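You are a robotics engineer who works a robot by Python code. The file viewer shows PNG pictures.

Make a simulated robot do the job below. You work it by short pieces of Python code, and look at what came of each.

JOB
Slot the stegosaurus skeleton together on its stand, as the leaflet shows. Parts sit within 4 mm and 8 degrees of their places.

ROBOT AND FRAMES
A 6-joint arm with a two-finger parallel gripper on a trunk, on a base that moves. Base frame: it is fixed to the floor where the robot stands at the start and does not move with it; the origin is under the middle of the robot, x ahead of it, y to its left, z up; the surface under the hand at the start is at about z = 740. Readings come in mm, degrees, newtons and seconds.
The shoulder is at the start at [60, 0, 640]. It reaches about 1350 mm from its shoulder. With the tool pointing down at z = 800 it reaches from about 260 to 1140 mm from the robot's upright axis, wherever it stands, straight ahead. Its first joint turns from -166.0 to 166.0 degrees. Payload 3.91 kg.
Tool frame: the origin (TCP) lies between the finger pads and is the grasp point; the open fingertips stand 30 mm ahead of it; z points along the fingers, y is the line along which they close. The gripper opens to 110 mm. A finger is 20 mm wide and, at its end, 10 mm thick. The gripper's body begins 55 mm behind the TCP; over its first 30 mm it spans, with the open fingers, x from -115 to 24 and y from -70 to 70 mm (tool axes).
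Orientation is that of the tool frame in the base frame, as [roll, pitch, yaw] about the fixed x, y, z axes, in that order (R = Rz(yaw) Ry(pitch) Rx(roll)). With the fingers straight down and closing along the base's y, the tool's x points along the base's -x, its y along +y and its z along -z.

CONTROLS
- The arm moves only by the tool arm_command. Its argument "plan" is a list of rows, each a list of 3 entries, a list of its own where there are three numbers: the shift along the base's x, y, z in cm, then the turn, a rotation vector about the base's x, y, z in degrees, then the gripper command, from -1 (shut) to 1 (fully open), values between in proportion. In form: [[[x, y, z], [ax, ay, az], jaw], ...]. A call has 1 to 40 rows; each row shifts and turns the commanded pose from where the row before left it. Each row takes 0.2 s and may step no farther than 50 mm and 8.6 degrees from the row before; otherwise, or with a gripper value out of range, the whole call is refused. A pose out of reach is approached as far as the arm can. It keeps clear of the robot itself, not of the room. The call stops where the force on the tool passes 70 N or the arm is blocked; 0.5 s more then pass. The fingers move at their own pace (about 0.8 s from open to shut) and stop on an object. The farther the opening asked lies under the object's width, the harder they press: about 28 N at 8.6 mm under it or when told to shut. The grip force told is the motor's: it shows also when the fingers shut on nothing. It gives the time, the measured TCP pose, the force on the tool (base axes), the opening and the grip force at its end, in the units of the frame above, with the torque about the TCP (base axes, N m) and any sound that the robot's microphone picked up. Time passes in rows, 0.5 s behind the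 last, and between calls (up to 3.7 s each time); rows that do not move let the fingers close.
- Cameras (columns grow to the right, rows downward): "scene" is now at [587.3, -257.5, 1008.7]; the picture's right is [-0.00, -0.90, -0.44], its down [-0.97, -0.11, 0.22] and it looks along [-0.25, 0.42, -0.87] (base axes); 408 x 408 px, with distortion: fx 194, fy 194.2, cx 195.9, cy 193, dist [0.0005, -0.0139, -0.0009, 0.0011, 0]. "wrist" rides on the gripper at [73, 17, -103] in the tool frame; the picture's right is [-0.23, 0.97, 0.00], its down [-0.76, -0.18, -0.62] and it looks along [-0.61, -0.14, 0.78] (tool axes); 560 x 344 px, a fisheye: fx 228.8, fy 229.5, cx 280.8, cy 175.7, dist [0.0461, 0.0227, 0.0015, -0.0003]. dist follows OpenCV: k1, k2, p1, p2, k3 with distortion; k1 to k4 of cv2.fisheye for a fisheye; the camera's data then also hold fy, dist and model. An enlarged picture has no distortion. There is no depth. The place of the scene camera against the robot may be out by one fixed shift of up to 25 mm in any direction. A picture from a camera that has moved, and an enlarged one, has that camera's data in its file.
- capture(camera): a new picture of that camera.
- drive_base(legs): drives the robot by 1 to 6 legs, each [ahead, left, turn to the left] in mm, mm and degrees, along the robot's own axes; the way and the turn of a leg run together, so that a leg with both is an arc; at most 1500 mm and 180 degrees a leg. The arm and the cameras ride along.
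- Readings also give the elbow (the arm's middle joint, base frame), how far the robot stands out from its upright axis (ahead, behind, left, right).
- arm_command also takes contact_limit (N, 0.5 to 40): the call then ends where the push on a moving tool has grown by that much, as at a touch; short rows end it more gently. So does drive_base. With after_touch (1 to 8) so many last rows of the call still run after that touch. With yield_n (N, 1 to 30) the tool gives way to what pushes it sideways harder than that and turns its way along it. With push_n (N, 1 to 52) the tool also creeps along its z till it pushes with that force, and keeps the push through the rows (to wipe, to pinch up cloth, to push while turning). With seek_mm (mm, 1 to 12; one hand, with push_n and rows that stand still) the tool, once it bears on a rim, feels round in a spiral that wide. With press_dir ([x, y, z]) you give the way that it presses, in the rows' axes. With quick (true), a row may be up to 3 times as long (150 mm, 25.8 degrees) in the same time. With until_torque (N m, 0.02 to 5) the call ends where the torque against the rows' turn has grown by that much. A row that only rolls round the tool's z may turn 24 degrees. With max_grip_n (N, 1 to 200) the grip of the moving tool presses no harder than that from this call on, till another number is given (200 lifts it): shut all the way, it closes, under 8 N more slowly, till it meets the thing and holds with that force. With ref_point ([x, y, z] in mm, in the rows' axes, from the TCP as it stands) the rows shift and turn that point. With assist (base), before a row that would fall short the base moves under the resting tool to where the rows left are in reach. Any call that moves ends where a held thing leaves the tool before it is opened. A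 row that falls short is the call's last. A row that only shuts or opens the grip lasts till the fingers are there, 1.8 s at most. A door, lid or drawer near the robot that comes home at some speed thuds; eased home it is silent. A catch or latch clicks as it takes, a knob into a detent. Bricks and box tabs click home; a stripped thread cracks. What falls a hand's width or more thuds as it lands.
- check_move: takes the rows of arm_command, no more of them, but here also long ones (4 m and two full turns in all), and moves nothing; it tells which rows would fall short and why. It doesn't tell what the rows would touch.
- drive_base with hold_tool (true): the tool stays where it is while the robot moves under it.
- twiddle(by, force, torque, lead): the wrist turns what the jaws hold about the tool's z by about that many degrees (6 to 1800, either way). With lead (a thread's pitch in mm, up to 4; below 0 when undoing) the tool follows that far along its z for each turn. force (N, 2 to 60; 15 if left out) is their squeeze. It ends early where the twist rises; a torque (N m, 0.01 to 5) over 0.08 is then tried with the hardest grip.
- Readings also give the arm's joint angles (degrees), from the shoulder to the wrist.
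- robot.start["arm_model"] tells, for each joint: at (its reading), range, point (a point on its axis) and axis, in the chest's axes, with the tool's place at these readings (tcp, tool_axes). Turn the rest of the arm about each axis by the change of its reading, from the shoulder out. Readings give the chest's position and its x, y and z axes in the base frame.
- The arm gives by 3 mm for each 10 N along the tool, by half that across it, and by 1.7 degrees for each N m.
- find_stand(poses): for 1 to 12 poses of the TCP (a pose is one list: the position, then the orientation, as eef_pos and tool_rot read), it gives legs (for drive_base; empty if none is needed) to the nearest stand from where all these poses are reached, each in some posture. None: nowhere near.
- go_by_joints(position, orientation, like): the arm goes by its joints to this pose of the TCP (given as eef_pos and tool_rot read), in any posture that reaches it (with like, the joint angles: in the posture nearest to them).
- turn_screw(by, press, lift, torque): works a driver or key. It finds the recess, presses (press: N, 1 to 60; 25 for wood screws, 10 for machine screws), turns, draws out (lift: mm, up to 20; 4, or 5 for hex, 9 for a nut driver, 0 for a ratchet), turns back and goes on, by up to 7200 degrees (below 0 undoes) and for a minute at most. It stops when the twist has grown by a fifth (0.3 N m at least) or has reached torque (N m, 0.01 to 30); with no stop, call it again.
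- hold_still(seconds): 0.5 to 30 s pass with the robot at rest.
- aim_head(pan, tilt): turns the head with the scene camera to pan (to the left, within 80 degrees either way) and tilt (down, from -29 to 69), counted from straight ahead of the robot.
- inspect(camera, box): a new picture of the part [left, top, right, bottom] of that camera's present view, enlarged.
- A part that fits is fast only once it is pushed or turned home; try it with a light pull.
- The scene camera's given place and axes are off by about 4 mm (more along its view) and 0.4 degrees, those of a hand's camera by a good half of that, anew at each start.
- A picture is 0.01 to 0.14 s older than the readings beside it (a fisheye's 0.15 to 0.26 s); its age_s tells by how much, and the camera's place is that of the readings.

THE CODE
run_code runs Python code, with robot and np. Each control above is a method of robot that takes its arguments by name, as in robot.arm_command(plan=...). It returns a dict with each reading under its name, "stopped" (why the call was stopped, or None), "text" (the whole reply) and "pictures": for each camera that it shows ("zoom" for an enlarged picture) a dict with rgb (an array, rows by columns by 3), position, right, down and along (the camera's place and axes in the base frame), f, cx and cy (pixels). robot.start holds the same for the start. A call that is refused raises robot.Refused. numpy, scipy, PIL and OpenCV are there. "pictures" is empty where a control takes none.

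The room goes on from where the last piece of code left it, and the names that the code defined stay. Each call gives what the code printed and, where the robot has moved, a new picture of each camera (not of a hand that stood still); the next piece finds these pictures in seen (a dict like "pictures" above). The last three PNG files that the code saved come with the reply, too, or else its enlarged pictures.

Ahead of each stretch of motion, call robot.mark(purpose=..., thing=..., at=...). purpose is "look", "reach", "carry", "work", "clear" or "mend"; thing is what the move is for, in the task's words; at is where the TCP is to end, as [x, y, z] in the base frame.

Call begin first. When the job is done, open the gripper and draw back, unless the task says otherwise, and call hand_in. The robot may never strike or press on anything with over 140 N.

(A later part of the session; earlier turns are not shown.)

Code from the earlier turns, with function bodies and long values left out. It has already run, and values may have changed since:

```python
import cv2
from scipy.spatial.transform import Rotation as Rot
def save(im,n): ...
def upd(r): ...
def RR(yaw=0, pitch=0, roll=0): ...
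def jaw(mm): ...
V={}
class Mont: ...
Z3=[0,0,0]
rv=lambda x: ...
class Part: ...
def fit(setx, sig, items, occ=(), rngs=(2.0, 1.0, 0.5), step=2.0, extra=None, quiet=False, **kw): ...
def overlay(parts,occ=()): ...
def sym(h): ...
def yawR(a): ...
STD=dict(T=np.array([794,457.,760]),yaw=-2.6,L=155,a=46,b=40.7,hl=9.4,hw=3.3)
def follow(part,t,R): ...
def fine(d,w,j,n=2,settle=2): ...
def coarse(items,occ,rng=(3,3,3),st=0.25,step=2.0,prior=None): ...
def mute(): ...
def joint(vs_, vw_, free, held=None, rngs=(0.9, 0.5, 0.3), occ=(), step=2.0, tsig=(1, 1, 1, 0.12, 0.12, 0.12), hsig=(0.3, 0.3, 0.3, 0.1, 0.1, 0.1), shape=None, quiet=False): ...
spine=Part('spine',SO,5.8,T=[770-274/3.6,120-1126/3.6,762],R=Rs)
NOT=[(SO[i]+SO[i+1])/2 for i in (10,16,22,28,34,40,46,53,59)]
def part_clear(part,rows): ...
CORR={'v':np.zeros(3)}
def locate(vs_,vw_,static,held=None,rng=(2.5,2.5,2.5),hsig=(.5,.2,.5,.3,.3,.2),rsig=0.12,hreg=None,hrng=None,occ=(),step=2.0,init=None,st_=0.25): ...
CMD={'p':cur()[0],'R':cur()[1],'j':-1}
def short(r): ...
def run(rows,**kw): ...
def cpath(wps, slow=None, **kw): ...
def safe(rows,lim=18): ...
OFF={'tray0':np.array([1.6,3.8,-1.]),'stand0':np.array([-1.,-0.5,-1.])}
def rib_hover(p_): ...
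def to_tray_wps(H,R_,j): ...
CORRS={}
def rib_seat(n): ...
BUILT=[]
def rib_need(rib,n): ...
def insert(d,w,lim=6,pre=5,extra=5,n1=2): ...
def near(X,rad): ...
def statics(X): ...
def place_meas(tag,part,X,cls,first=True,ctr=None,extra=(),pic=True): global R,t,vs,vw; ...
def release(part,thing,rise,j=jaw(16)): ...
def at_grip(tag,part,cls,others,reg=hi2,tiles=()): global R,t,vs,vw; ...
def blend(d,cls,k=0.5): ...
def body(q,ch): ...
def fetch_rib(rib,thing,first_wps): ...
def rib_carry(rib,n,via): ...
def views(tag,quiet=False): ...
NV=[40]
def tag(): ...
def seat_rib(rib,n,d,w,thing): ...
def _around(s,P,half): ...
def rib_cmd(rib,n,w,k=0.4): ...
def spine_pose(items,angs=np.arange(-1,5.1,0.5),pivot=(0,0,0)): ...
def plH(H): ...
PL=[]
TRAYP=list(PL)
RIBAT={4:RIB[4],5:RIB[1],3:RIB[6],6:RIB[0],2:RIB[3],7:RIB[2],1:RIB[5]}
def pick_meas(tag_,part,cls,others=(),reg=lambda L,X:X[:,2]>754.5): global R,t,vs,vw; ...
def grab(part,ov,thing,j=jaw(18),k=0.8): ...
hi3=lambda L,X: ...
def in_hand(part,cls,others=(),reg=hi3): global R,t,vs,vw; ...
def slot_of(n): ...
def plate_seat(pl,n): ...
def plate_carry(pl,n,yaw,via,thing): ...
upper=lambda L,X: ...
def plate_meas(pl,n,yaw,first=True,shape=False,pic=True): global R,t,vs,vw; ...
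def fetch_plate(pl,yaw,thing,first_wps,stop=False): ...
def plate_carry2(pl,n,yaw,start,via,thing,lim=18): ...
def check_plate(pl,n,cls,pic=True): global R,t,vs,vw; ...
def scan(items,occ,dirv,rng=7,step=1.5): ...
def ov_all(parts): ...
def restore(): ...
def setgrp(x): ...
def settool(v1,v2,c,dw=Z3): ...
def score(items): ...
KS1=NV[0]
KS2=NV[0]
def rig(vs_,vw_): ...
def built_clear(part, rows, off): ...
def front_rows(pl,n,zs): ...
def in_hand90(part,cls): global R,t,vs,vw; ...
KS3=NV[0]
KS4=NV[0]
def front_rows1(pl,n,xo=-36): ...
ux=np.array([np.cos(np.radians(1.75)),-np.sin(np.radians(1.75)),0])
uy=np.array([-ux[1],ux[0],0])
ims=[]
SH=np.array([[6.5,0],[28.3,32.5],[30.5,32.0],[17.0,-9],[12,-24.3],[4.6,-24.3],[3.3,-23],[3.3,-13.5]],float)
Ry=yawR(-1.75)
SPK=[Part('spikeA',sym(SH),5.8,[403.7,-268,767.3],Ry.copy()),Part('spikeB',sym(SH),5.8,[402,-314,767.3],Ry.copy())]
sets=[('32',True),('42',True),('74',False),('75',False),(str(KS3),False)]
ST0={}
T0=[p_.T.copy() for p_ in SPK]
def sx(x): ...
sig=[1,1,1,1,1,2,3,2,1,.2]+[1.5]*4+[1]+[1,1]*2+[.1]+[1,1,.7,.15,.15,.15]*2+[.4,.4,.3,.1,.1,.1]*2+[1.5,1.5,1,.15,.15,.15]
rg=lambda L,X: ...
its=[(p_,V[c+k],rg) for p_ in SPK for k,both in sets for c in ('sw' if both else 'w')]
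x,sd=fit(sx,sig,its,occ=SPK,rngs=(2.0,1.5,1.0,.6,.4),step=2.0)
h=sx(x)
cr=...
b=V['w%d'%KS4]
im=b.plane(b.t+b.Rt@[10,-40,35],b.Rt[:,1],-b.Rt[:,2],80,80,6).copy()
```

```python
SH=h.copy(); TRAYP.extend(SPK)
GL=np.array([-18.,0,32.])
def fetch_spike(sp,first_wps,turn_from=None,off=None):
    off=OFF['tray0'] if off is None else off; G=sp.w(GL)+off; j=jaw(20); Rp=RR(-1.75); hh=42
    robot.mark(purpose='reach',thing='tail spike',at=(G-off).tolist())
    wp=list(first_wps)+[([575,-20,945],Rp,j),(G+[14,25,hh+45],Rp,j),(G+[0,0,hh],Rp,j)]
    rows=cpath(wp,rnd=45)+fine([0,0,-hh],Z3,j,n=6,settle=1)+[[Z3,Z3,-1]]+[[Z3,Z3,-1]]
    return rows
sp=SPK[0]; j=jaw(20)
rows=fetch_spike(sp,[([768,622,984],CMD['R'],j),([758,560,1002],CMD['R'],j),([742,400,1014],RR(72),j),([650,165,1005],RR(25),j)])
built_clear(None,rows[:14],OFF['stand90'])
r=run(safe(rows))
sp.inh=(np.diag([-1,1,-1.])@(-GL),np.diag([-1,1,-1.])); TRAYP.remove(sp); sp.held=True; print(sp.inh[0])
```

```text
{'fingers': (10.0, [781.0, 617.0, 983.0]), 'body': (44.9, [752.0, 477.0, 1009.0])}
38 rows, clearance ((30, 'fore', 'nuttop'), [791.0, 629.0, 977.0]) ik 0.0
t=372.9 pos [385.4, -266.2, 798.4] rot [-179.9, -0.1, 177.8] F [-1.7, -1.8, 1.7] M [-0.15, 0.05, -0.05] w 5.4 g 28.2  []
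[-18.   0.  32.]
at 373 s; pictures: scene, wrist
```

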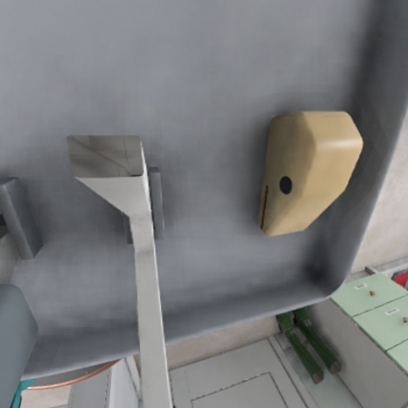

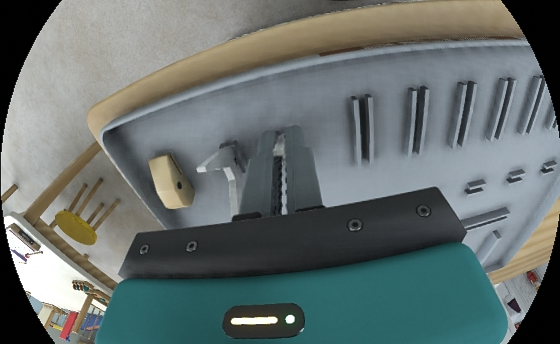

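```python
r=upd(robot.hold_still(seconds=0.5)); short(r)
TA=sp.T.copy(); RA=sp.R.copy()
vs,vw,t,R=views(tag(),quiet=True); CORR['v']=CORRS['tray0']; KA=NV[0]
for b_ in ([0,130,110,240],[0,230,110,340],[60,120,170,230],[100,210,210,320],[245,100,375,240]): vs.add(b_)
for b_ in ([250,105,310,165],[250,150,310,210],[190,125,260,195],[140,145,210,215]): vw.add(b_)
sp.held=False
t,R=locate(vs,vw,[(SPK[1],lambda L,X:X[:,2]>752.5)],rng=(3,3,3),st_=0.5)
print('cmd-seen',CMD['p']-t,'spike in tool',R.T@(TA-t))
Mont([vs.crop(sp.w([0,0,-10]),80,450,upv=[0,0,1]),vw.crop(sp.w([-18,0,0]),60,450),vs.crop(SPK[1].w([0,0,0]),90,450),vw.crop(SPK[1].w([0,0,0]),90,450)],2).save(ov_all(SPK))
```

```text
t=373.4 pos [385.5, -266.1, 798.4] rot [-179.9, -0.1, 177.8] F [-2.1, -2.9, 0.8] M [-0.18, 0.05, -0.05] w 5.2 g 28.0  []
coarse [-0.  -1.5 -0.5] 1.86 103 tool corr [-2.91 -4.69 -1.53] [-0.07 -0.03  0.01]
cmd-seen [ 4.6   7.03 -0.26] spike in tool [-20.49   5.14  31.38]
at 374 s; pictures: scene, wrist, a.png
```

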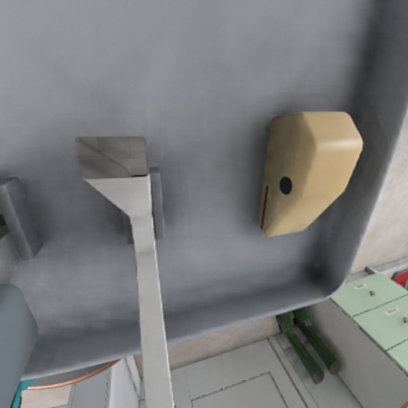

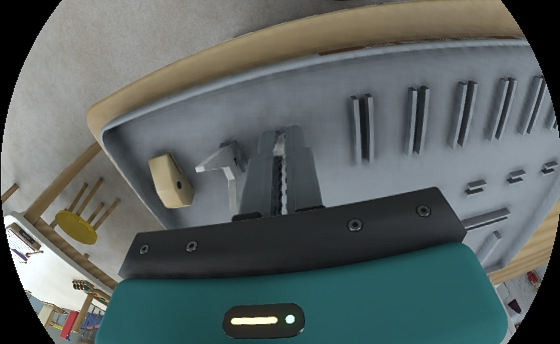

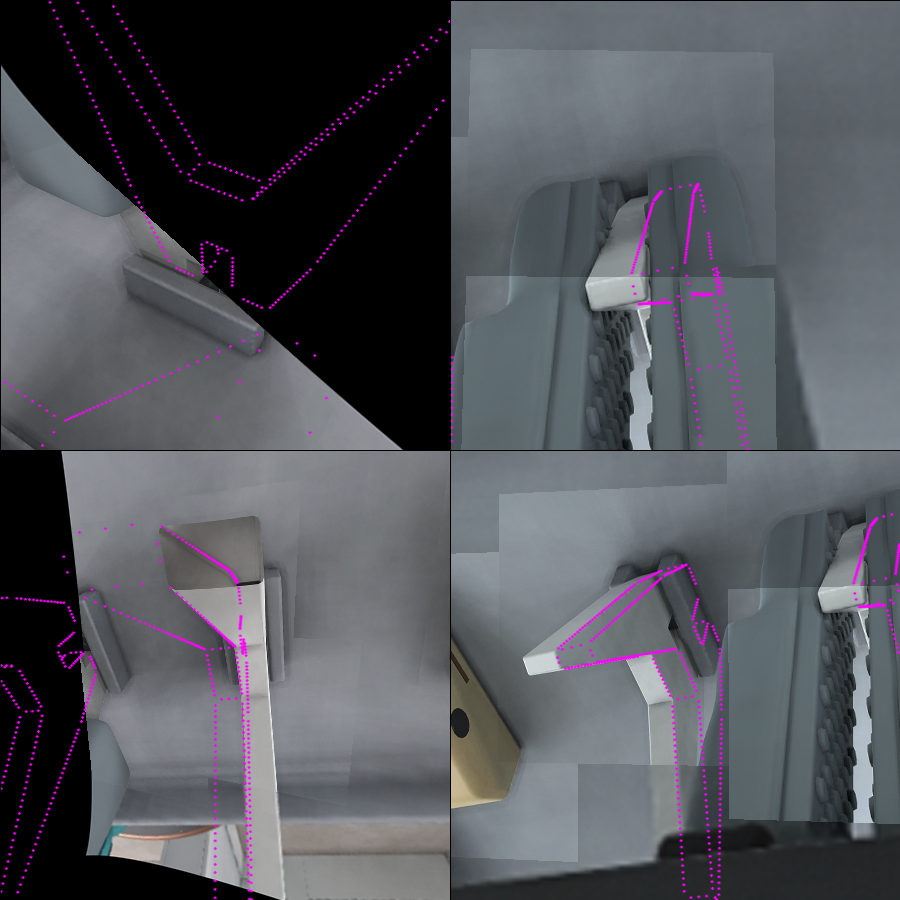

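```python
rgT=lambda L,X:X[:,2]>752.5
t,R=locate(vs,vw,[(SPK[1],rgT)],rng=(3.5,3.5,3),st_=0.5,init=[-1,0.5,-1])
print('cmd-seen',CMD['p']-t,'spike in tool',R.T@(TA-t))
t,R=locate(vs,vw,[(SPK[1],rgT)],rng=(1,1,1),st_=0.25,rsig=.2)
print('cmd-seen',CMD['p']-t,'spike in tool',R.T@(TA-t))
Mont([vs.crop(sp.w([0,0,-15]),50,450,upv=[0,0,1]),vw.crop(sp.w([-22,0,15]),40,450),vs.crop(SPK[1].w([0,0,0]),90,450),vw.crop(SPK[1].w([0,0,0]),90,450)],2).save(ov_all(SPK))
```

```text
coarse [-2.   0.5 -0. ] 3.92 109 tool corr [-2.66  1.1  -1.34] [-0.13  0.01 -0.19]
cmd-seen [ 4.35  1.24 -0.45] spike in tool [-20.49  -0.55  31.59]
coarse [-0.25 -0.    0.25] 3.38 109 tool corr [-2.63  1.18 -1.47] [-0.28  0.   -0.23]
cmd-seen [ 4.33  1.16 -0.32] spike in tool [-20.46  -0.53  31.47]
at 374 s; pictures: a.png
```

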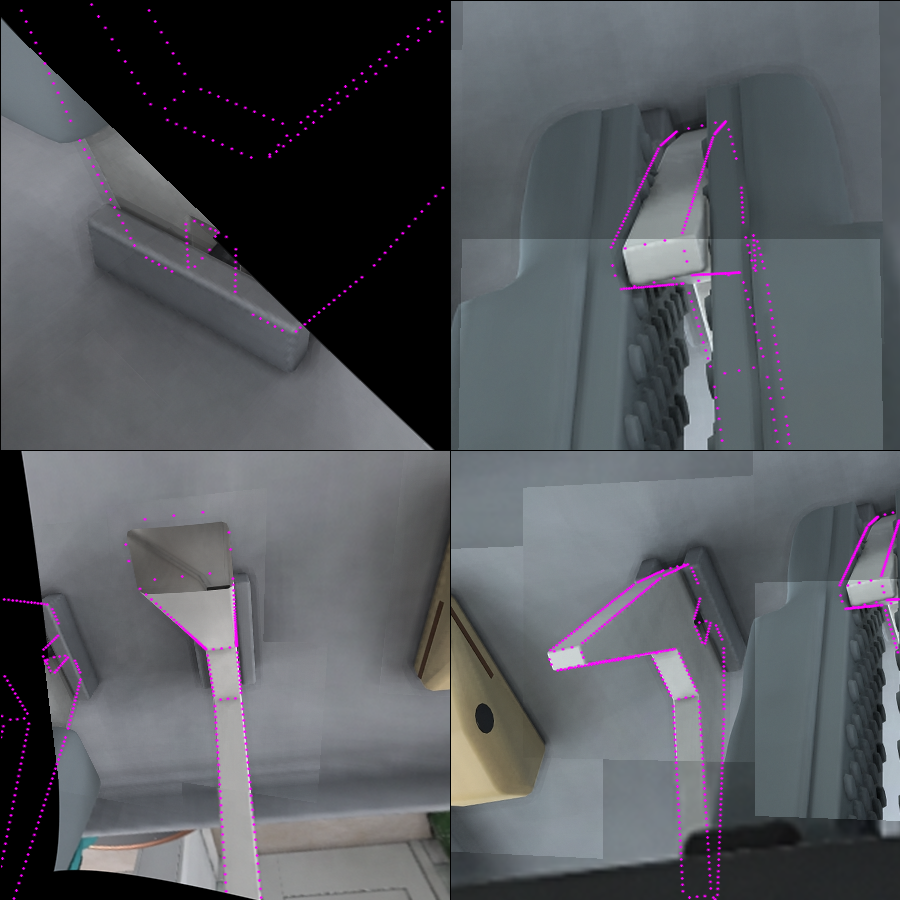

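```python
CORRS['tray0b']=CORR['v'].copy(); OFF['tray0b']=CMD['p']-t
Rrel=R.T@RA; wv=Rot.from_matrix(Rrel@np.diag([-1,1,-1.])).as_rotvec(degrees=True); print('rel',wv)
sp.inh=(np.array([-20.46,0.0,31.47]),rv([0,wv[1],0])@np.diag([-1,1,-1.])); sp.held=True
def spike_seat(i): return spine.w([NOT[i][0],0,NOT[i][1]])
def spike_rows(sp,i,off,hov=25):
    p=CMD['p'].copy(); Rs_=RR(STD['yaw']); S=spike_seat(i)+[0,0,-SH[7,1]]-Rs_.apply(sp.inh[0]); H=S+[0,0,hov]+off
    wp=[(p+[0,0,30],CMD['R'],-1),([p[0]+50,p[1]+60,p[2]+95],CMD['R'],-1),([585,-10,950],Rs_,-1),([655,165,990],Rs_,-1),(H+[-35,-35,38],Rs_,-1),(H+[0,0,10],Rs_,-1)]
    return S,cpath(wp,slow=[0,0,-10],rnd=45)+[[Z3,Z3,-1]]*2
S,rows=spike_rows(sp,7,OFF['stand0']); print(S)
m=built_clear(sp,rows,OFF['stand0']); print(part_clear(sp,rows)); safe(rows)
assert m['part'][0]>4
robot.mark(purpose='carry',thing='tail spike',at=S.tolist()); r=run(rows)
```

```text
rel [-0.63 -0.16 -0.51]
[770.06 327.77 899.29]
{'part': (7.1, [770.0, 328.0, 924.0]), 'fingers': (28.7, [770.0, 328.0, 924.0]), 'body': (40.2, [770.0, 328.0, 924.0])}
(105, 'easel', [628.0, 103.0, 976.0])
28 rows, clearance ((44, 'head', 'wall'), [645.0, 139.0, 983.0]) ik 0.0
t=380.0 pos [765.2, 325.4, 922.3] rot [-180.0, -0.2, 177.1] F [0.1, -0.4, -0.4] M [0.01, -0.01, 0.01] w 5.2 g 28.3  []
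at 380 s; pictures: scene, wrist
```

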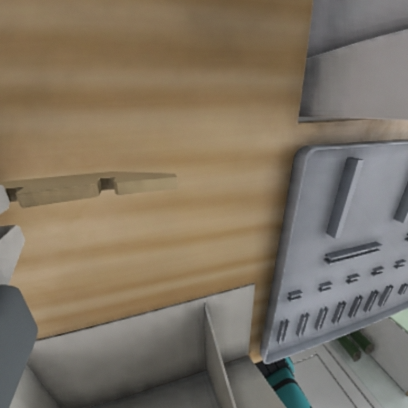

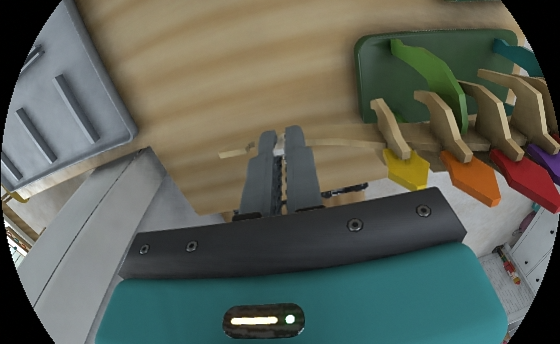

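```python
def spike_meas(sp,i,first=True,shape=False,others=()):
    global vs,vw,t,R
    vs,vw,t,R=views(tag(),quiet=True); CORR['v']=CORRS['stand0']; follow(sp,t,R)
    for b_ in ([0,165,70,235],[0,215,70,285],[0,150,130,280],[55,150,125,220],[115,150,185,220]): vs.add(b_)
    for b_ in ([250,115,310,175],[205,125,265,185],[300,115,360,175],[360,90,460,200],[420,80,520,215]): vw.add(b_)
    st=[(spine,lambda L,X:L[:,0]<-40),(RIBAT[7],None),(PL[4],None),(RIBAT[6],None),(PL[6],None)]+[(o,None) for o in others]
    sp.held=True
    t,R=locate(vs,vw,st,sp,rng=(3.5,3.5,3) if first else (2,2,2),hsig=(.3,.1,.3,.2,.4,.3),st_=0.5,occ=BUILT,step=2.0); CORRS['stand0']=CORR['v'].copy()
    Lp=[0,0,SH[7,1]]; Rd=spine.R@yawR(-90)
    o=spike_seat(i)-sp.w(Lp); w=Rot.from_matrix(Rd@sp.R.T).as_rotvec(degrees=True)
    print('slot off',o,'turn',w,'cmd-seen',CMD['p']-t)
    Mont([vs.crop((spike_seat(i)+sp.w([0,0,-18]))/2+[0,-12,0],60,450,upv=[0,0,1]),vw.crop(spine.w([-125,0,-20]),130,450)],2).save(overlay([sp,spine,RIBAT[7],PL[4]]+list(others),BUILT))
    return o,w
o,w=spike_meas(sp,7)
```

```text
held moved in hand [-0.14  0.07 -0.29 -0.12 -0.43 -0.18] now [-20.6    0.07  31.18]
coarse [-0.   0.5 -2. ] 2.43 410 tool corr [ 0.31  0.59 -0.03] [ 0.03 -0.03  0.18]
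slot off [  3.1    1.24 -24.84] turn [ 0.11  0.61 -0.05] cmd-seen [ 1.29  2.01 -1.38]
at 380 s; pictures: a.png
```

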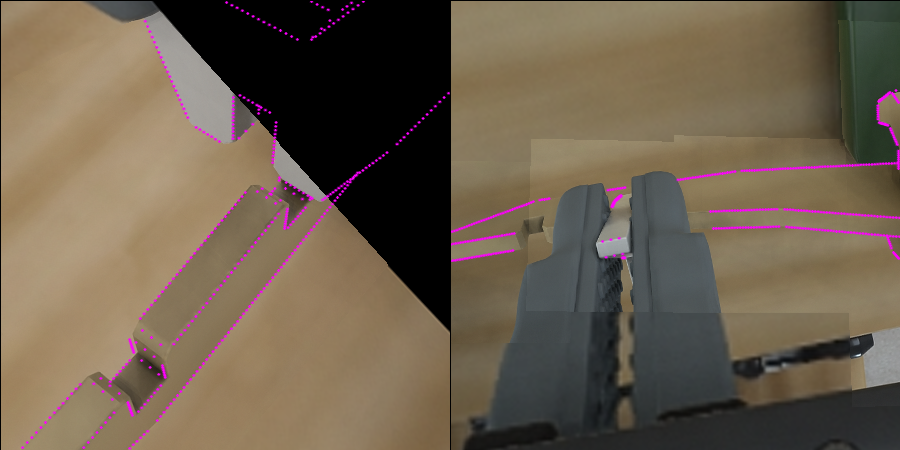

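```python
def corr_move(o,w,dz,n1=2,n2=3,k=0.6,pre=4.5):
    Lp=sp.w([0,0,SH[7,1]]); d=rv(w*k)@(t-Lp)+Lp-t+np.array([o[0],o[1],0])
    rows=fine([d[0],d[1],d[2]-pre],w*k,-1,n=n1,settle=0)+fine([0,0,dz+pre],Z3,-1,n=n2,settle=3)
    return run(rows,contact_limit=2.5)
r=corr_move(o,w,o[2]+13)
o,w=spike_meas(sp,7,first=False)
```

```text
t=381.7 pos [769.7, 326.3, 910.4] rot [-180.0, -0.2, 177.1] F [-0.4, 0.3, 0.7] M [0.01, -0.01, 0.01] w 5.2 g 27.8  []
held moved in hand [-0.05  0.   -0.06 -0.03 -0.13 -0.18] now [-20.65   0.07  31.12]
coarse [-0.  -0.5 -0. ] 2.73 358 tool corr [0.17 0.02 0.15] [ 0.03 -0.08  0.15]
slot off [ -0.46   0.55 -13.19] turn [ 0.11  0.78 -0.21] cmd-seen [ 1.22  2.49 -1.37]
at 382 s; pictures: scene, wrist, a.png
```

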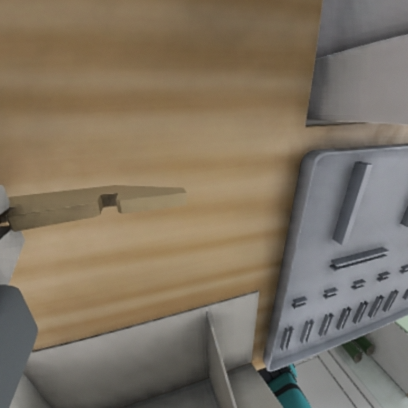

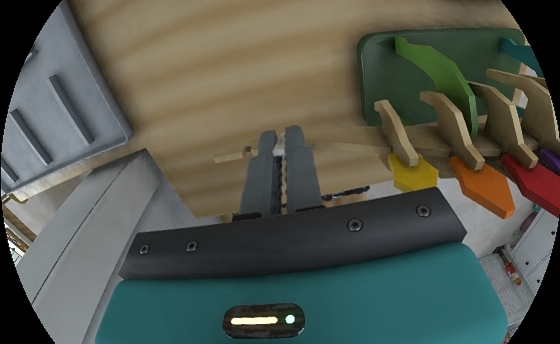

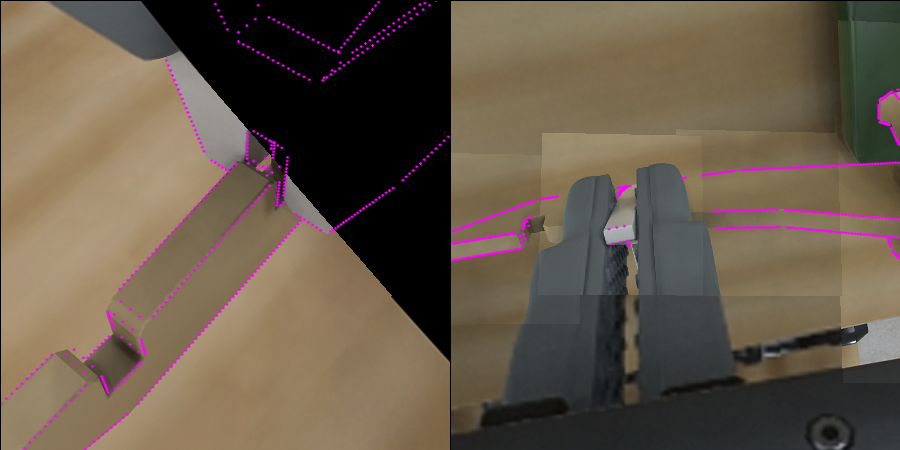

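```python
r=corr_move(o*[.8,.8,1],w,o[2]+1.5,n1=1,n2=4,k=0.4,pre=1.5)
o,w=spike_meas(sp,7,first=False)
```

```text
t=383.5 pos [769.9, 328.1, 899.1] rot [-179.7, -0.6, 176.9] F [0.2, 0.4, 0.2] M [0.03, 0.05, -0.02] w 5.2 g 27.9  []
held moved in hand [ 0.01 -0.   -0.05 -0.01  0.01 -0.11] now [-20.64   0.06  31.07]
coarse [-0.5 -0.5 -0. ] 2.42 297 tool corr [-0.14 -0.81  0.32] [0.13 0.29 0.07]
slot off [-0.07  0.56 -2.09] turn [ 0.02 -0.16 -0.24] cmd-seen [ 0.76  2.97 -2.13]
at 384 s; pictures: scene, wrist, a.png
```

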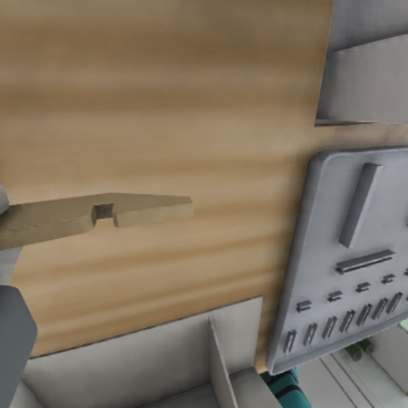

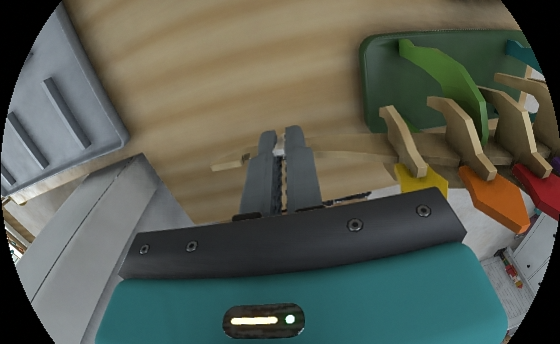

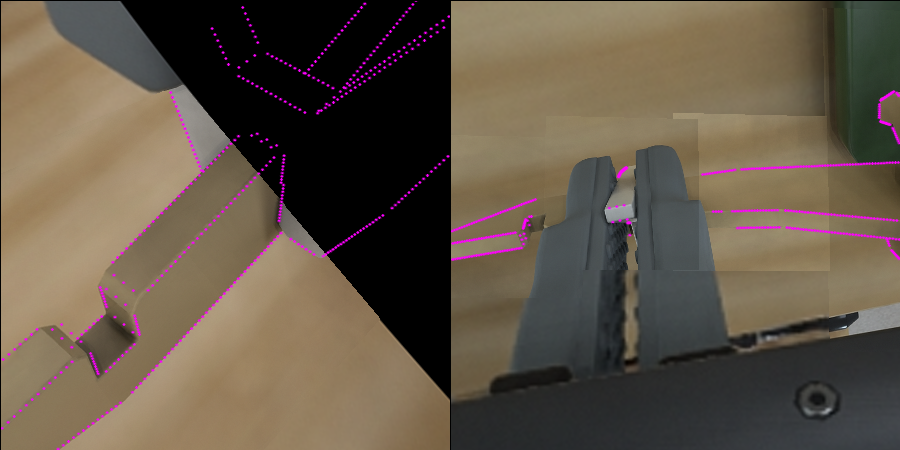

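```python
release(sp,'tail spike',40)
def check_spike(sp,i,others=()):
    global vs,vw,t,R
    vs,vw,t,R=views(tag(),quiet=True); CORR['v']=CORRS['stand0']
    for b_ in ([0,150,70,220],[0,200,70,270],[0,130,150,280],[55,140,125,210],[110,140,180,210]): vs.add(b_)
    for b_ in ([250,90,310,150],[205,100,265,160],[300,100,360,160],[340,80,440,190],[400,70,500,200]): vw.add(b_)
    st=[(spine,lambda L,X:L[:,0]<-40),(RIBAT[7],None),(PL[4],None),(RIBAT[6],None),(PL[6],None)]+[(o,None) for o in others]
    t,R=locate(vs,vw,st,None,rng=(2.5,2.5,2.5),st_=0.5,occ=BUILT,step=2.0)
    sp.R=spine.R@yawR(-90); sp.T=spike_seat(i)+[0,0,-SH[7,1]]
    sh,q,N=coarse([(sp,vs,None),(sp,vw,None)],BUILT+[spine],(1.5,1.5,3),st=.25); print('coarse',sh,q,N); sp.T=sp.T+sh
    t,R=joint(vs,vw,[(sp,None,[0,0,SH[7,1]],(.6,.6,1.0,2,2,1.5))]+[(p_,rg_,Z3,None) for p_,rg_ in st],rngs=(1.0,.5,.3),occ=BUILT,step=2.0,quiet=True)
    print('slot off',spike_seat(i)-sp.w([0,0,SH[7,1]]),'turn',Rot.from_matrix(spine.R@yawR(-90)@sp.R.T).as_rotvec(degrees=True))
    Mont([vs.crop(sp.w([0,0,-5])+[0,-10,0],90,450,upv=[0,0,1]),vw.crop(sp.w([0,0,0]),130,450)],2).save(overlay([sp,spine,RIBAT[7],PL[4]]+list(others),BUILT))
r=upd(robot.hold_still(seconds=0.5))
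check_spike(sp,7)
```

```text
t=385.1 pos [769.4, 327.7, 939.7] rot [-179.6, -0.9, 177.0] F [-0.1, -0.2, 0.0] M [0.02, -0.01, -0.01] w 20.0 g 0.0  []
coarse [ 0.5 -0.  -0.5] 2.9 487 tool corr [ 0.39 -1.05  0.37] [0.02 0.23 0.1 ]
coarse [ 0.25 -0.25 -0.25] 3.9 117
slot off [-0.13  0.21 -0.18] turn [-0.33 -0.12  0.05]
at 386 s; pictures: scene, wrist, a.png
```

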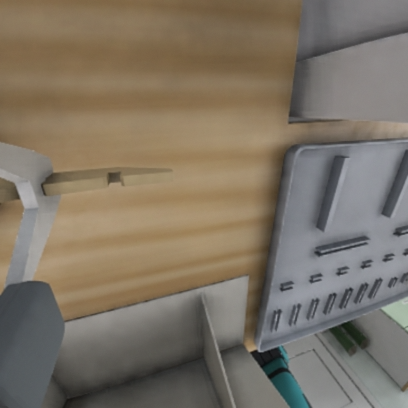

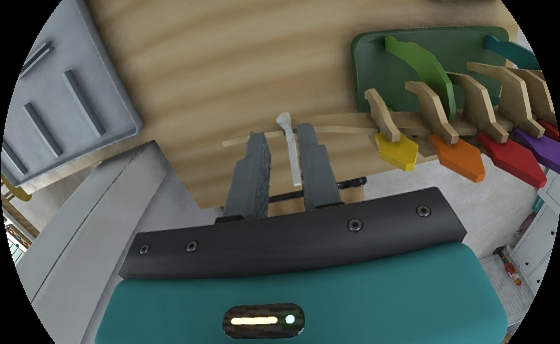

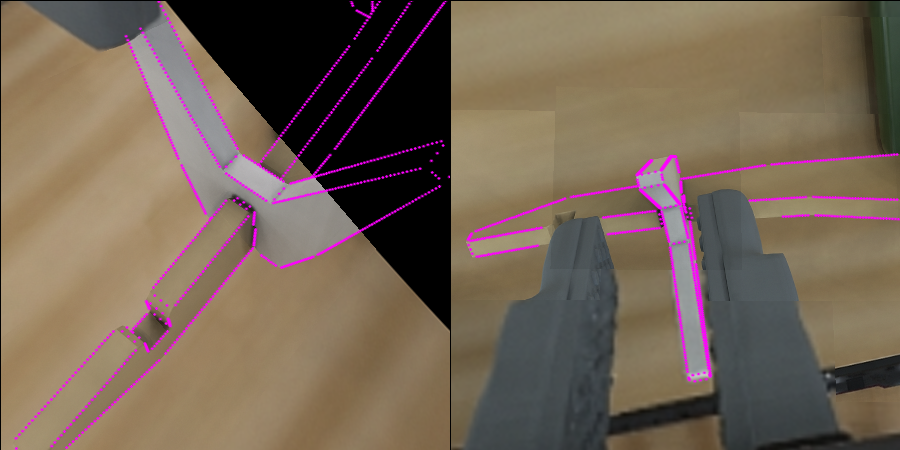

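```python
sp=SPK[1]; j=jaw(20); OFF['stand0']=np.array([1.0,2.5,-1.5])
rows=fetch_spike(sp,[([745,290,965],RR(-2.5),j),([655,165,992],RR(-2.2),j)],off=np.array([3.6,1.3,-0.4]))
built_clear(None,rows[:6],OFF['stand0'])
r=run(safe(rows)); TB=sp.T.copy(); RB=sp.R.copy()
sp.inh=(np.array([-18.5,0,31.8]),np.diag([-1,1,-1.])); TRAYP.remove(sp); sp.held=True
r=upd(robot.hold_still(seconds=0.5))
vs,vw,t,R=views(tag(),quiet=True); KB=NV[0]
for b_ in ([0,150,80,230],[0,220,80,300]): vs.add(b_)
for b_ in ([250,105,310,165],): vw.add(b_)
mute()
```

```text
{'fingers': (13.4, [767.0, 323.0, 944.0]), 'body': (59.1, [767.0, 323.0, 944.0])}
31 rows, clearance ((45, 'head', 'wall'), [643.0, 137.0, 985.0]) ik 0.0
t=393.0 pos [384.0, -314.1, 796.7] rot [-179.6, 0.0, 177.9] F [-1.1, -2.6, 0.2] M [-0.12, 0.04, 0.01] w 5.1 g 28.0  []
at 393 s; pictures: scene, wrist
```

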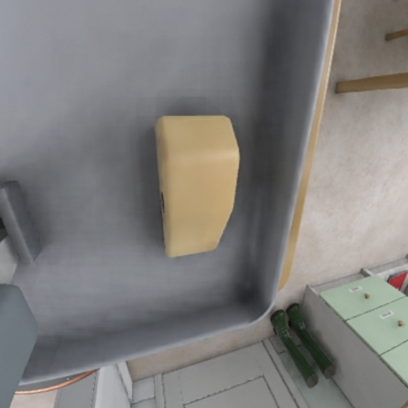

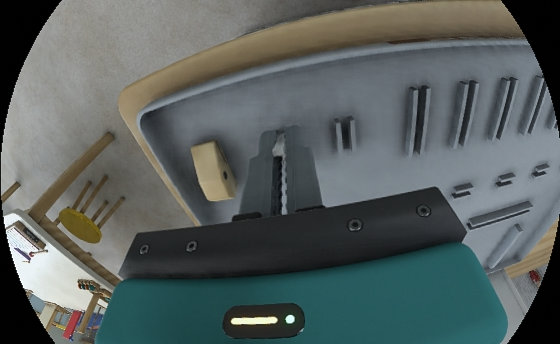

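```python
for b_ in ([140,100,260,190],[140,175,260,265],[125,105,285,265]): vs.add(b_)
for b_ in ([180,132,250,205],): vw.add(b_)
S,rows=spike_rows(sp,8,OFF['stand0']); print(S)
m=built_clear(sp,rows,OFF['stand0']); print(part_clear(sp,rows)); safe(rows)
assert m['part'][0]>4 and m['fingers'][0]>10
robot.mark(purpose='carry',thing='tail spike',at=S.tolist()); r=run(rows)
CORRS['stand0']=np.array([.3,0,.1])
vs,vw,t,R=views(tag(),quiet=True); follow(sp,t,R)
for b_ in ([0,165,70,235],[0,215,70,285]): vs.add(b_)
vw.add([250,115,310,175])
sh,q,N=coarse([(sp,vs,None),(sp,vw,None)],[sp],(3,.01,2.5),st=.25,step=1.0); print(sh,q,N); sp.inh=(sp.inh[0]+R.T@sh,sp.inh[1])
o,w=spike_meas(sp,8,others=[SPK[0]])
```

```text
[770.41 293.76 895.59]
{'part': (7.1, [770.0, 294.0, 921.0]), 'fingers': (16.5, [770.0, 294.0, 921.0]), 'body': (51.1, [770.0, 294.0, 921.0])}
(103, 'easel', [630.0, 111.0, 976.0])
28 rows, clearance ((43, 'head', 'wall'), [635.0, 114.0, 978.0]) ik 0.0
t=399.8 pos [768.5, 293.8, 918.6] rot [-179.9, -0.2, 177.0] F [-0.2, 0.4, 0.3] M [0.02, -0.01, -0.02] w 5.1 g 27.8  []
[ 1.25 -0.01  2.  ] 3.44 26
held moved in hand [-0.15  0.    0.2  -0.03 -0.58 -0.13] now [-19.89   0.05  30.  ]
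coarse [-0.  -0.  -0.5] 3.43 422 tool corr [ 0.46 -0.13 -0.18] [-0.01  0.2   0.12]
slot off [ -0.52  -0.58 -26.68] turn [0.08 0.29 0.06] cmd-seen [ 1.7   1.77 -1.51]
at 400 s; pictures: scene, wrist, a.png
```

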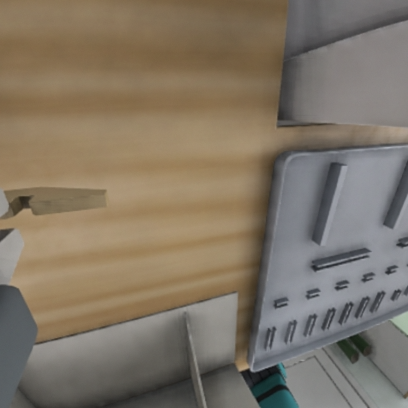

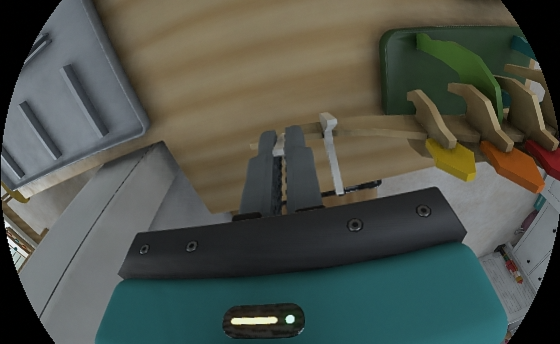

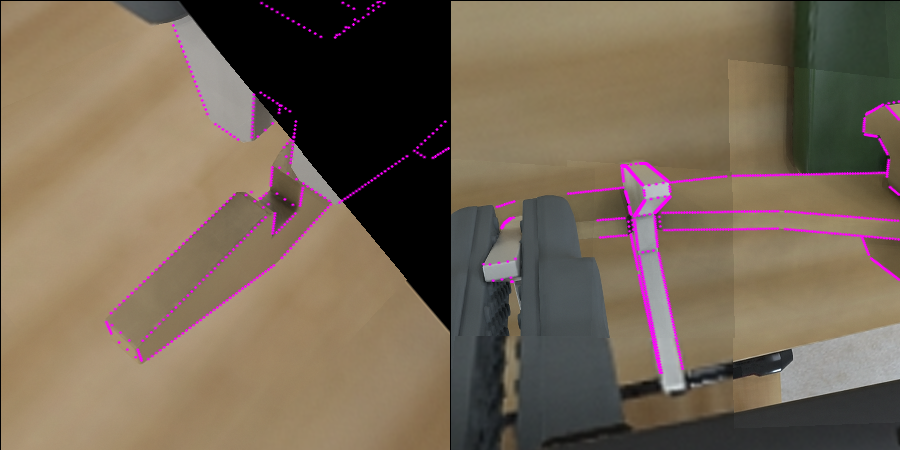

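```python
r=corr_move(o*[1,.2,1],w,o[2]+12.5,n1=1,n2=4,k=0.4,pre=3)
o,w=spike_meas(sp,8,first=False,others=[SPK[0]])
```

```text
t=401.5 pos [768.2, 294.9, 905.5] rot [-179.9, -0.2, 177.0] F [-0.5, -0.5, 0.6] M [0.01, 0.01, -0.04] w 5.1 g 29.1  []
held moved in hand [ 0.01 -0.   -0.03 -0.02 -0.05 -0.08] now [-19.88   0.05  29.97]
coarse [-0.5 -1.   0.5] 2.98 361 tool corr [ 0.24 -1.16  0.37] [-0.07  0.2   0.12]
slot off [  0.41   0.71 -12.46] turn [ 0.13  0.34 -0.02] cmd-seen [ 2.19  2.85 -1.4 ]
at 402 s; pictures: scene, wrist, a.png
```

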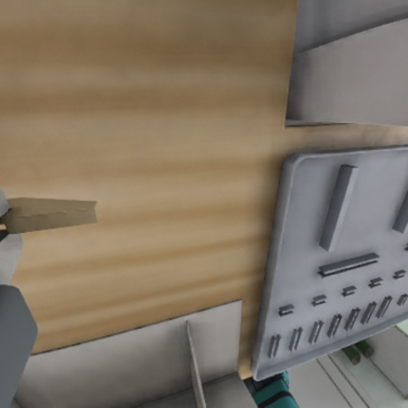

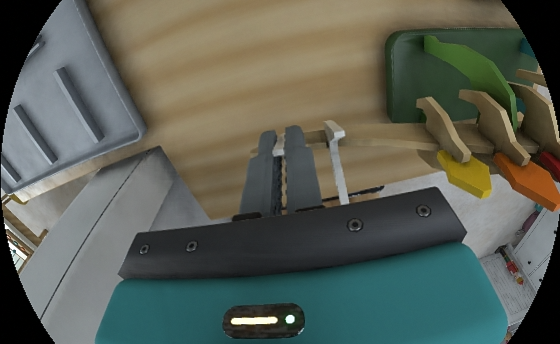

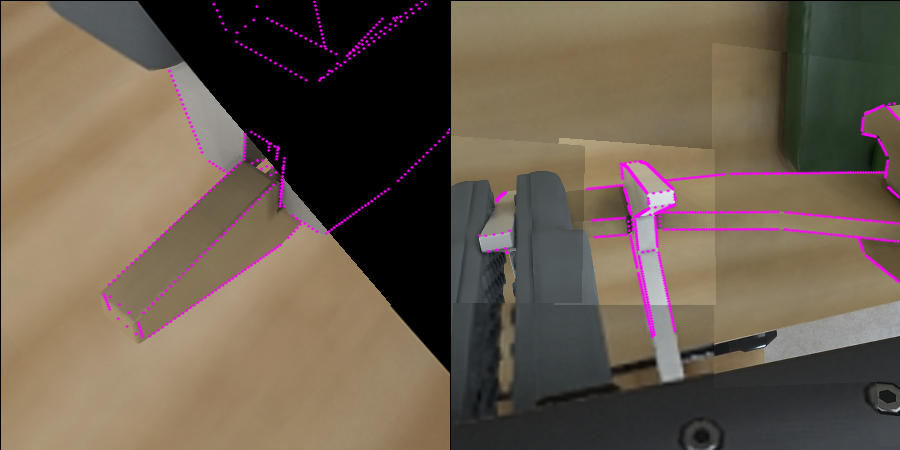

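```python
r=corr_move(o*[.8,1,1],w,o[2]+1.5,n1=1,n2=4,k=0.3,pre=1.5)
o,w=spike_meas(sp,8,first=False,others=[SPK[0]])
```

```text
t=403.3 pos [768.3, 295.1, 894.6] rot [-179.9, -0.3, 177.0] F [-0.6, 0.1, 0.5] M [0.01, -0.01, 0.0] w 5.1 g 28.0  []
held moved in hand [-0.05 -0.01  0.01  0.   -0.03 -0.12] now [-19.93   0.04  29.98]
coarse [-0.5 -1.  -0.5] 2.2 303 tool corr [-0.05 -2.28 -0.13] [0.24 0.82 0.05]
slot off [-0.47  0.24 -0.44] turn [-0.17 -0.26 -0.07] cmd-seen [ 1.29  3.25 -0.53]
at 403 s; pictures: scene, wrist, a.png
```

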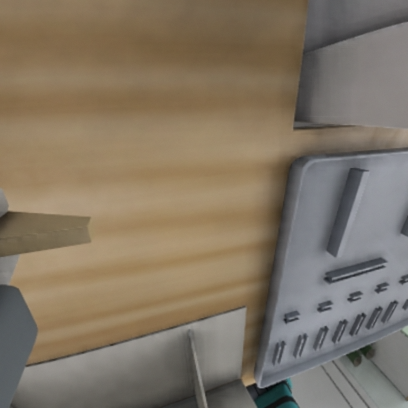

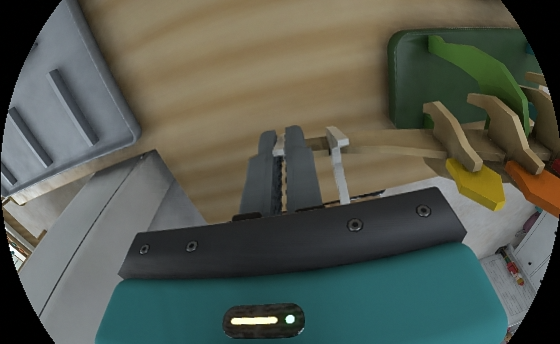

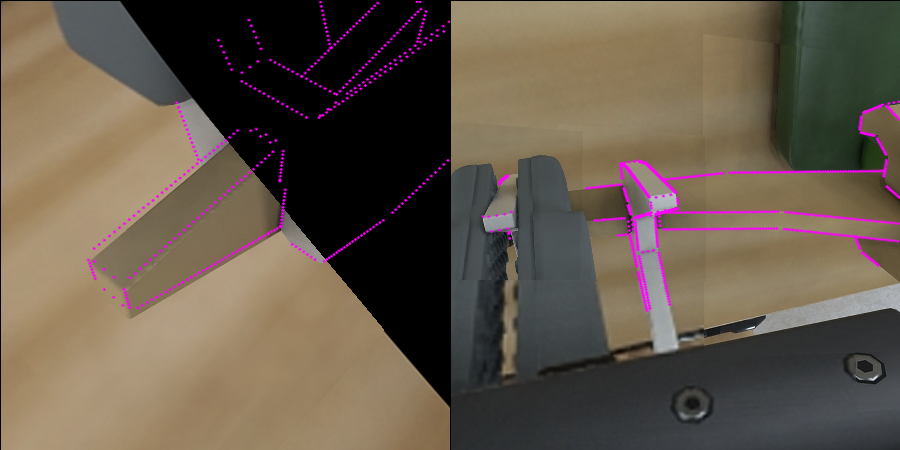

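```python
release(sp,'tail spike',40,j=jaw(14))
r=upd(robot.hold_still(seconds=0.5))
CORRS['stand0']=np.array([.3,-.6,.2])
check_spike(sp,8,others=[SPK[0]])
```

```text
t=404.8 pos [769.3, 294.7, 933.2] rot [-179.8, -0.3, 177.0] F [-0.7, -0.4, 0.9] M [0.03, -0.01, -0.06] w 19.0 g 0.1  []
coarse [-0.5 -0.5 -0. ] 3.49 469 tool corr [-0.02 -1.3   0.28] [0.1  0.15 0.06]
coarse [ 0.   -0.25  0.  ] 3.8 120
slot off [-0.14  0.3  -0.02] turn [-0.36 -0.1  -0.03]
at 405 s; pictures: scene, wrist, a.png
```

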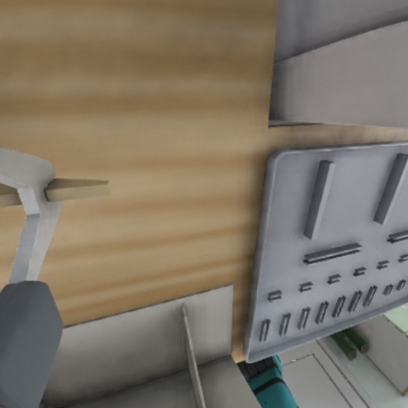

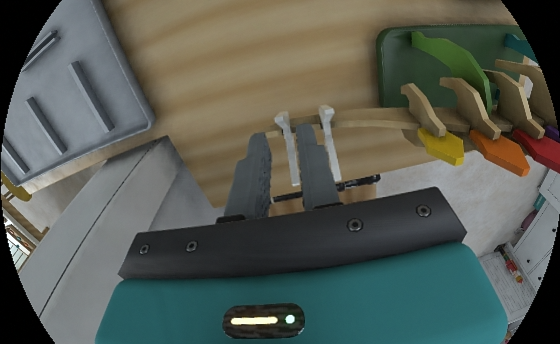

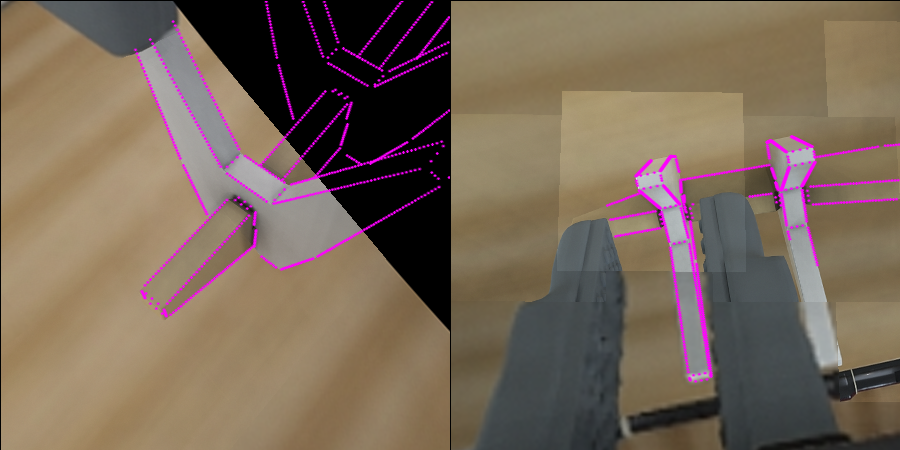

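```python
import os,glob
print(os.getcwd(),sorted(glob.glob('*'))[:80])
for k in ['s4','s6','w6','s7','w7','s8','w8']: print(k,np.round(V[k].c0),len(V[k].tiles))
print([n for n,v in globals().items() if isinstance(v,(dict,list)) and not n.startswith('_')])
a,b=V['s%d'%KB],V['w%d'%KB]; settool(a,b,np.array([-2.6,1.2,-1.4])); print(a.t)
cr=[V[k].crop([403,-375,755],80,400,upv=[0,0,1]) for k in ('s32','w32','w42','s%d'%KA,'w%d'%KA,'s%d'%KB,'w%d'%KB,'w%d'%KS3,'s42')]
Mont(cr,3)
```

```text
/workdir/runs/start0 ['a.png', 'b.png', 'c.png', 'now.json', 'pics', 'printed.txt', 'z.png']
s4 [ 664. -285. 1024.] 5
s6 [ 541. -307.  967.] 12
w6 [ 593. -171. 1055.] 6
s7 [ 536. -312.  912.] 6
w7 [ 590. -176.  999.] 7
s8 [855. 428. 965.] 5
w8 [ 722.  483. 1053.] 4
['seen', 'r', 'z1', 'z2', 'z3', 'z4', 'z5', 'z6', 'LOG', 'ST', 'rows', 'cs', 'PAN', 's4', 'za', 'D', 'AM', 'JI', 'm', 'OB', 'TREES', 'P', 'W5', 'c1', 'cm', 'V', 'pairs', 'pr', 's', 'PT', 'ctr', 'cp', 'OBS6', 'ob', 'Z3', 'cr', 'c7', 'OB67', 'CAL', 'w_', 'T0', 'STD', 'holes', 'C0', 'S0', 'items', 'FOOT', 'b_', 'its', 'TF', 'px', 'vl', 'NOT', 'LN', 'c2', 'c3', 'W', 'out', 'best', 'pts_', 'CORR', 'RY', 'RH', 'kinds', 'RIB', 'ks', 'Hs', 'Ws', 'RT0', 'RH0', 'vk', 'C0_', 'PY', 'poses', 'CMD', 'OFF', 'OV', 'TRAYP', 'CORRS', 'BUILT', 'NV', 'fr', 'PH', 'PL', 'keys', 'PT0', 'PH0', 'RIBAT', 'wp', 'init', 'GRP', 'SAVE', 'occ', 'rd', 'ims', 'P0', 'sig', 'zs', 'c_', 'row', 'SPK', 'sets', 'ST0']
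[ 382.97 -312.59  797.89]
at 405 s; pictures: a.png
```

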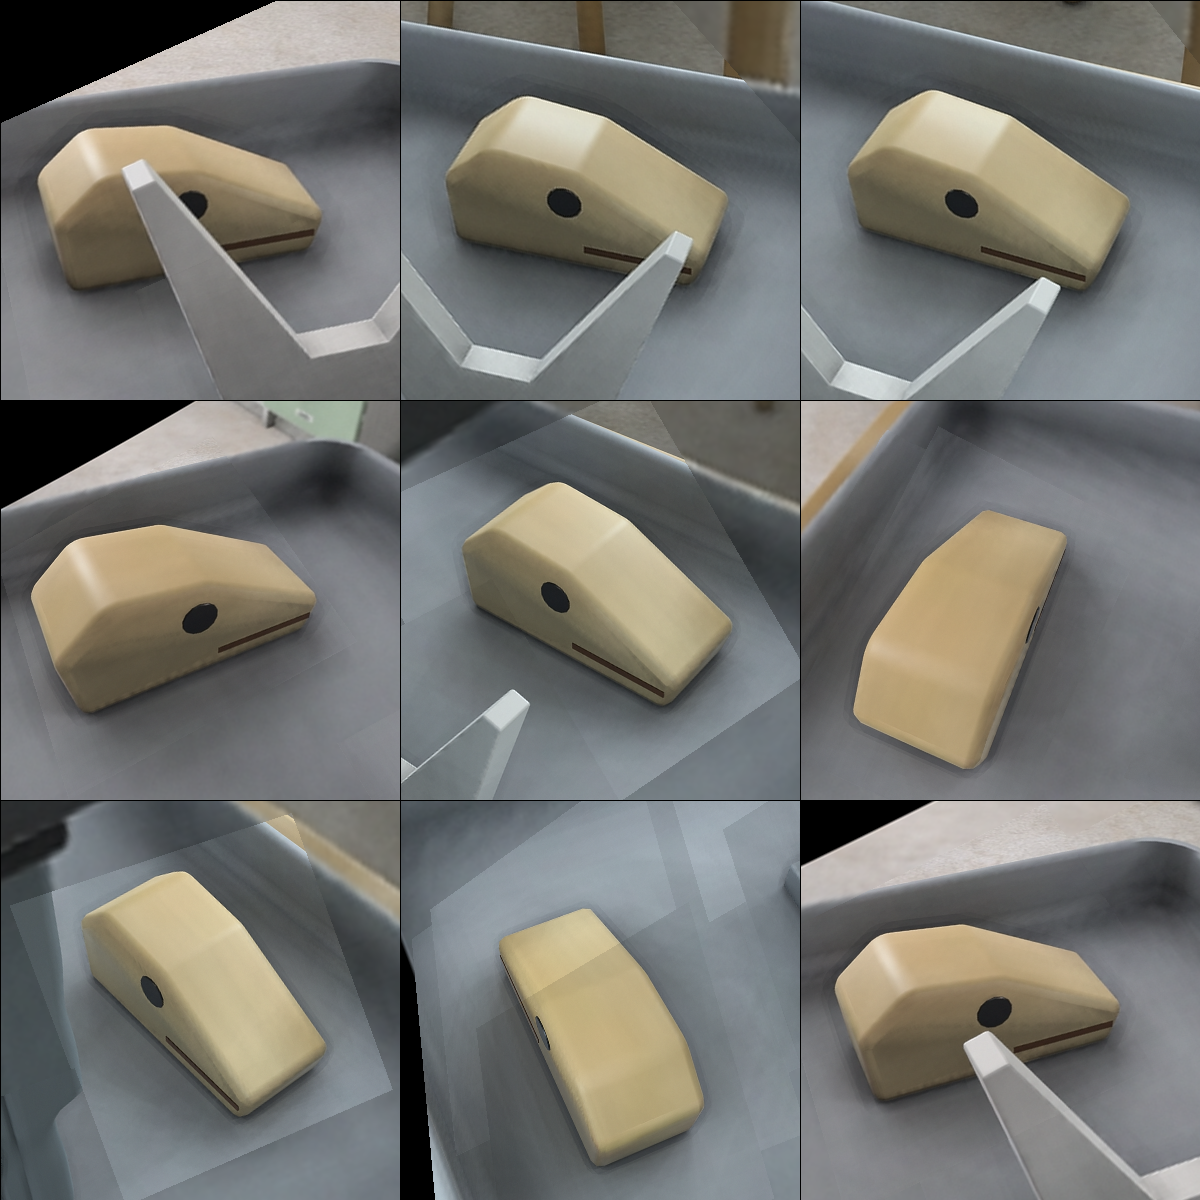

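```python
fs=sorted(glob.glob('pics/*'),key=os.path.getmtime); print(len(fs),fs[:60])
def thumb(im,s=240):
    h_,w_=im.shape[:2]; k=s/max(h_,w_); o=np.zeros((s,s,3),np.uint8); t_=cv2.resize(im,(int(w_*k),int(h_*k)),interpolation=cv2.INTER_AREA); o[:t_.shape[0],:t_.shape[1]]=t_; return o
L=[]
for n_ in ['z1','z2','z3','z4','z5','z6','za','s4']:
    v=globals()[n_]
    try:
        im=v['rgb'] if 'rgb' in v else (v[0]['rgb'] if isinstance(v,list) else v['pictures']['zoom']['rgb']); L.append(thumb(im)); print(n_,im.shape)
    except Exception as e: print(n_,type(v),e)
L+=[thumb(V['s4'].raw['rgb'])]+[thumb(t_['rgb']) for t_ in V['s4'].tiles]
while len(L)%5: L.append(L[0]*0)
save(np.vstack([np.hstack(L[i:i+5]) for i in range(0,len(L),5)]),'a.png')
```

```text
1874 ['pics/011_zoom.png', 'pics/220_scene.json', 'pics/106_zoom.png', 'pics/001_scene.png', 'pics/366_zoom.png', 'pics/624_zoom.json', 'pics/786_zoom.png', 'pics/272_zoom.png', 'pics/681_zoom.json', 'pics/831_zoom.json', 'pics/404_zoom.png', 'pics/944_zoom.png', 'pics/693_zoom.png', 'pics/799_wrist.json', 'pics/482_scene.json', 'pics/176_zoom.json', 'pics/477_zoom.json', 'pics/090_zoom.json', 'pics/196_zoom.json', 'pics/879_wrist.json', 'pics/050_zoom.json', 'pics/842_zoom.json', 'pics/258_zoom.png', 'pics/922_wrist.png', 'pics/534_zoom.png', 'pics/484_zoom.json', 'pics/669_wrist.png', 'pics/583_zoom.json', 'pics/475_zoom.png', 'pics/411_zoom.json', 'pics/075_zoom.png', 'pics/393_zoom.json', 'pics/130_zoom.png', 'pics/903_zoom.json', 'pics/747_scene.png', 'pics/528_zoom.png', 'pics/021_zoom.png', 'pics/619_zoom.png', 'pics/618_zoom.json', 'pics/087_wrist.png', 'pics/933_zoom.png', 'pics/607_zoom.png', 'pics/184_zoom.png', 'pics/415_wrist.png', 'pics/212_zoom.png', 'pics/271_wrist.json', 'pics/769_zoom.json', 'pics/729_zoom.png',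 'pics/830_zoom.json', 'pics/299_scene.png', 'pics/687_zoom.png', 'pics/106_zoom.json', 'pics/819_wrist.json', 'pics/447_scene.png', 'pics/557_zoom.png', 'pics/911_scene.json', 'pics/291_zoom.json', 'pics/734_scene.json', 'pics/361_zoom.json', 'pics/629_zoom.png']
z1 (408, 408, 3)
z2 (408, 408, 3)
z3 (408, 408, 3)
z4 (408, 408, 3)
z5 (560, 560, 3)
z6 (560, 560, 3)
za (408, 408, 3)
s4 (408, 408, 3)
at 405 s; pictures: a.png
```

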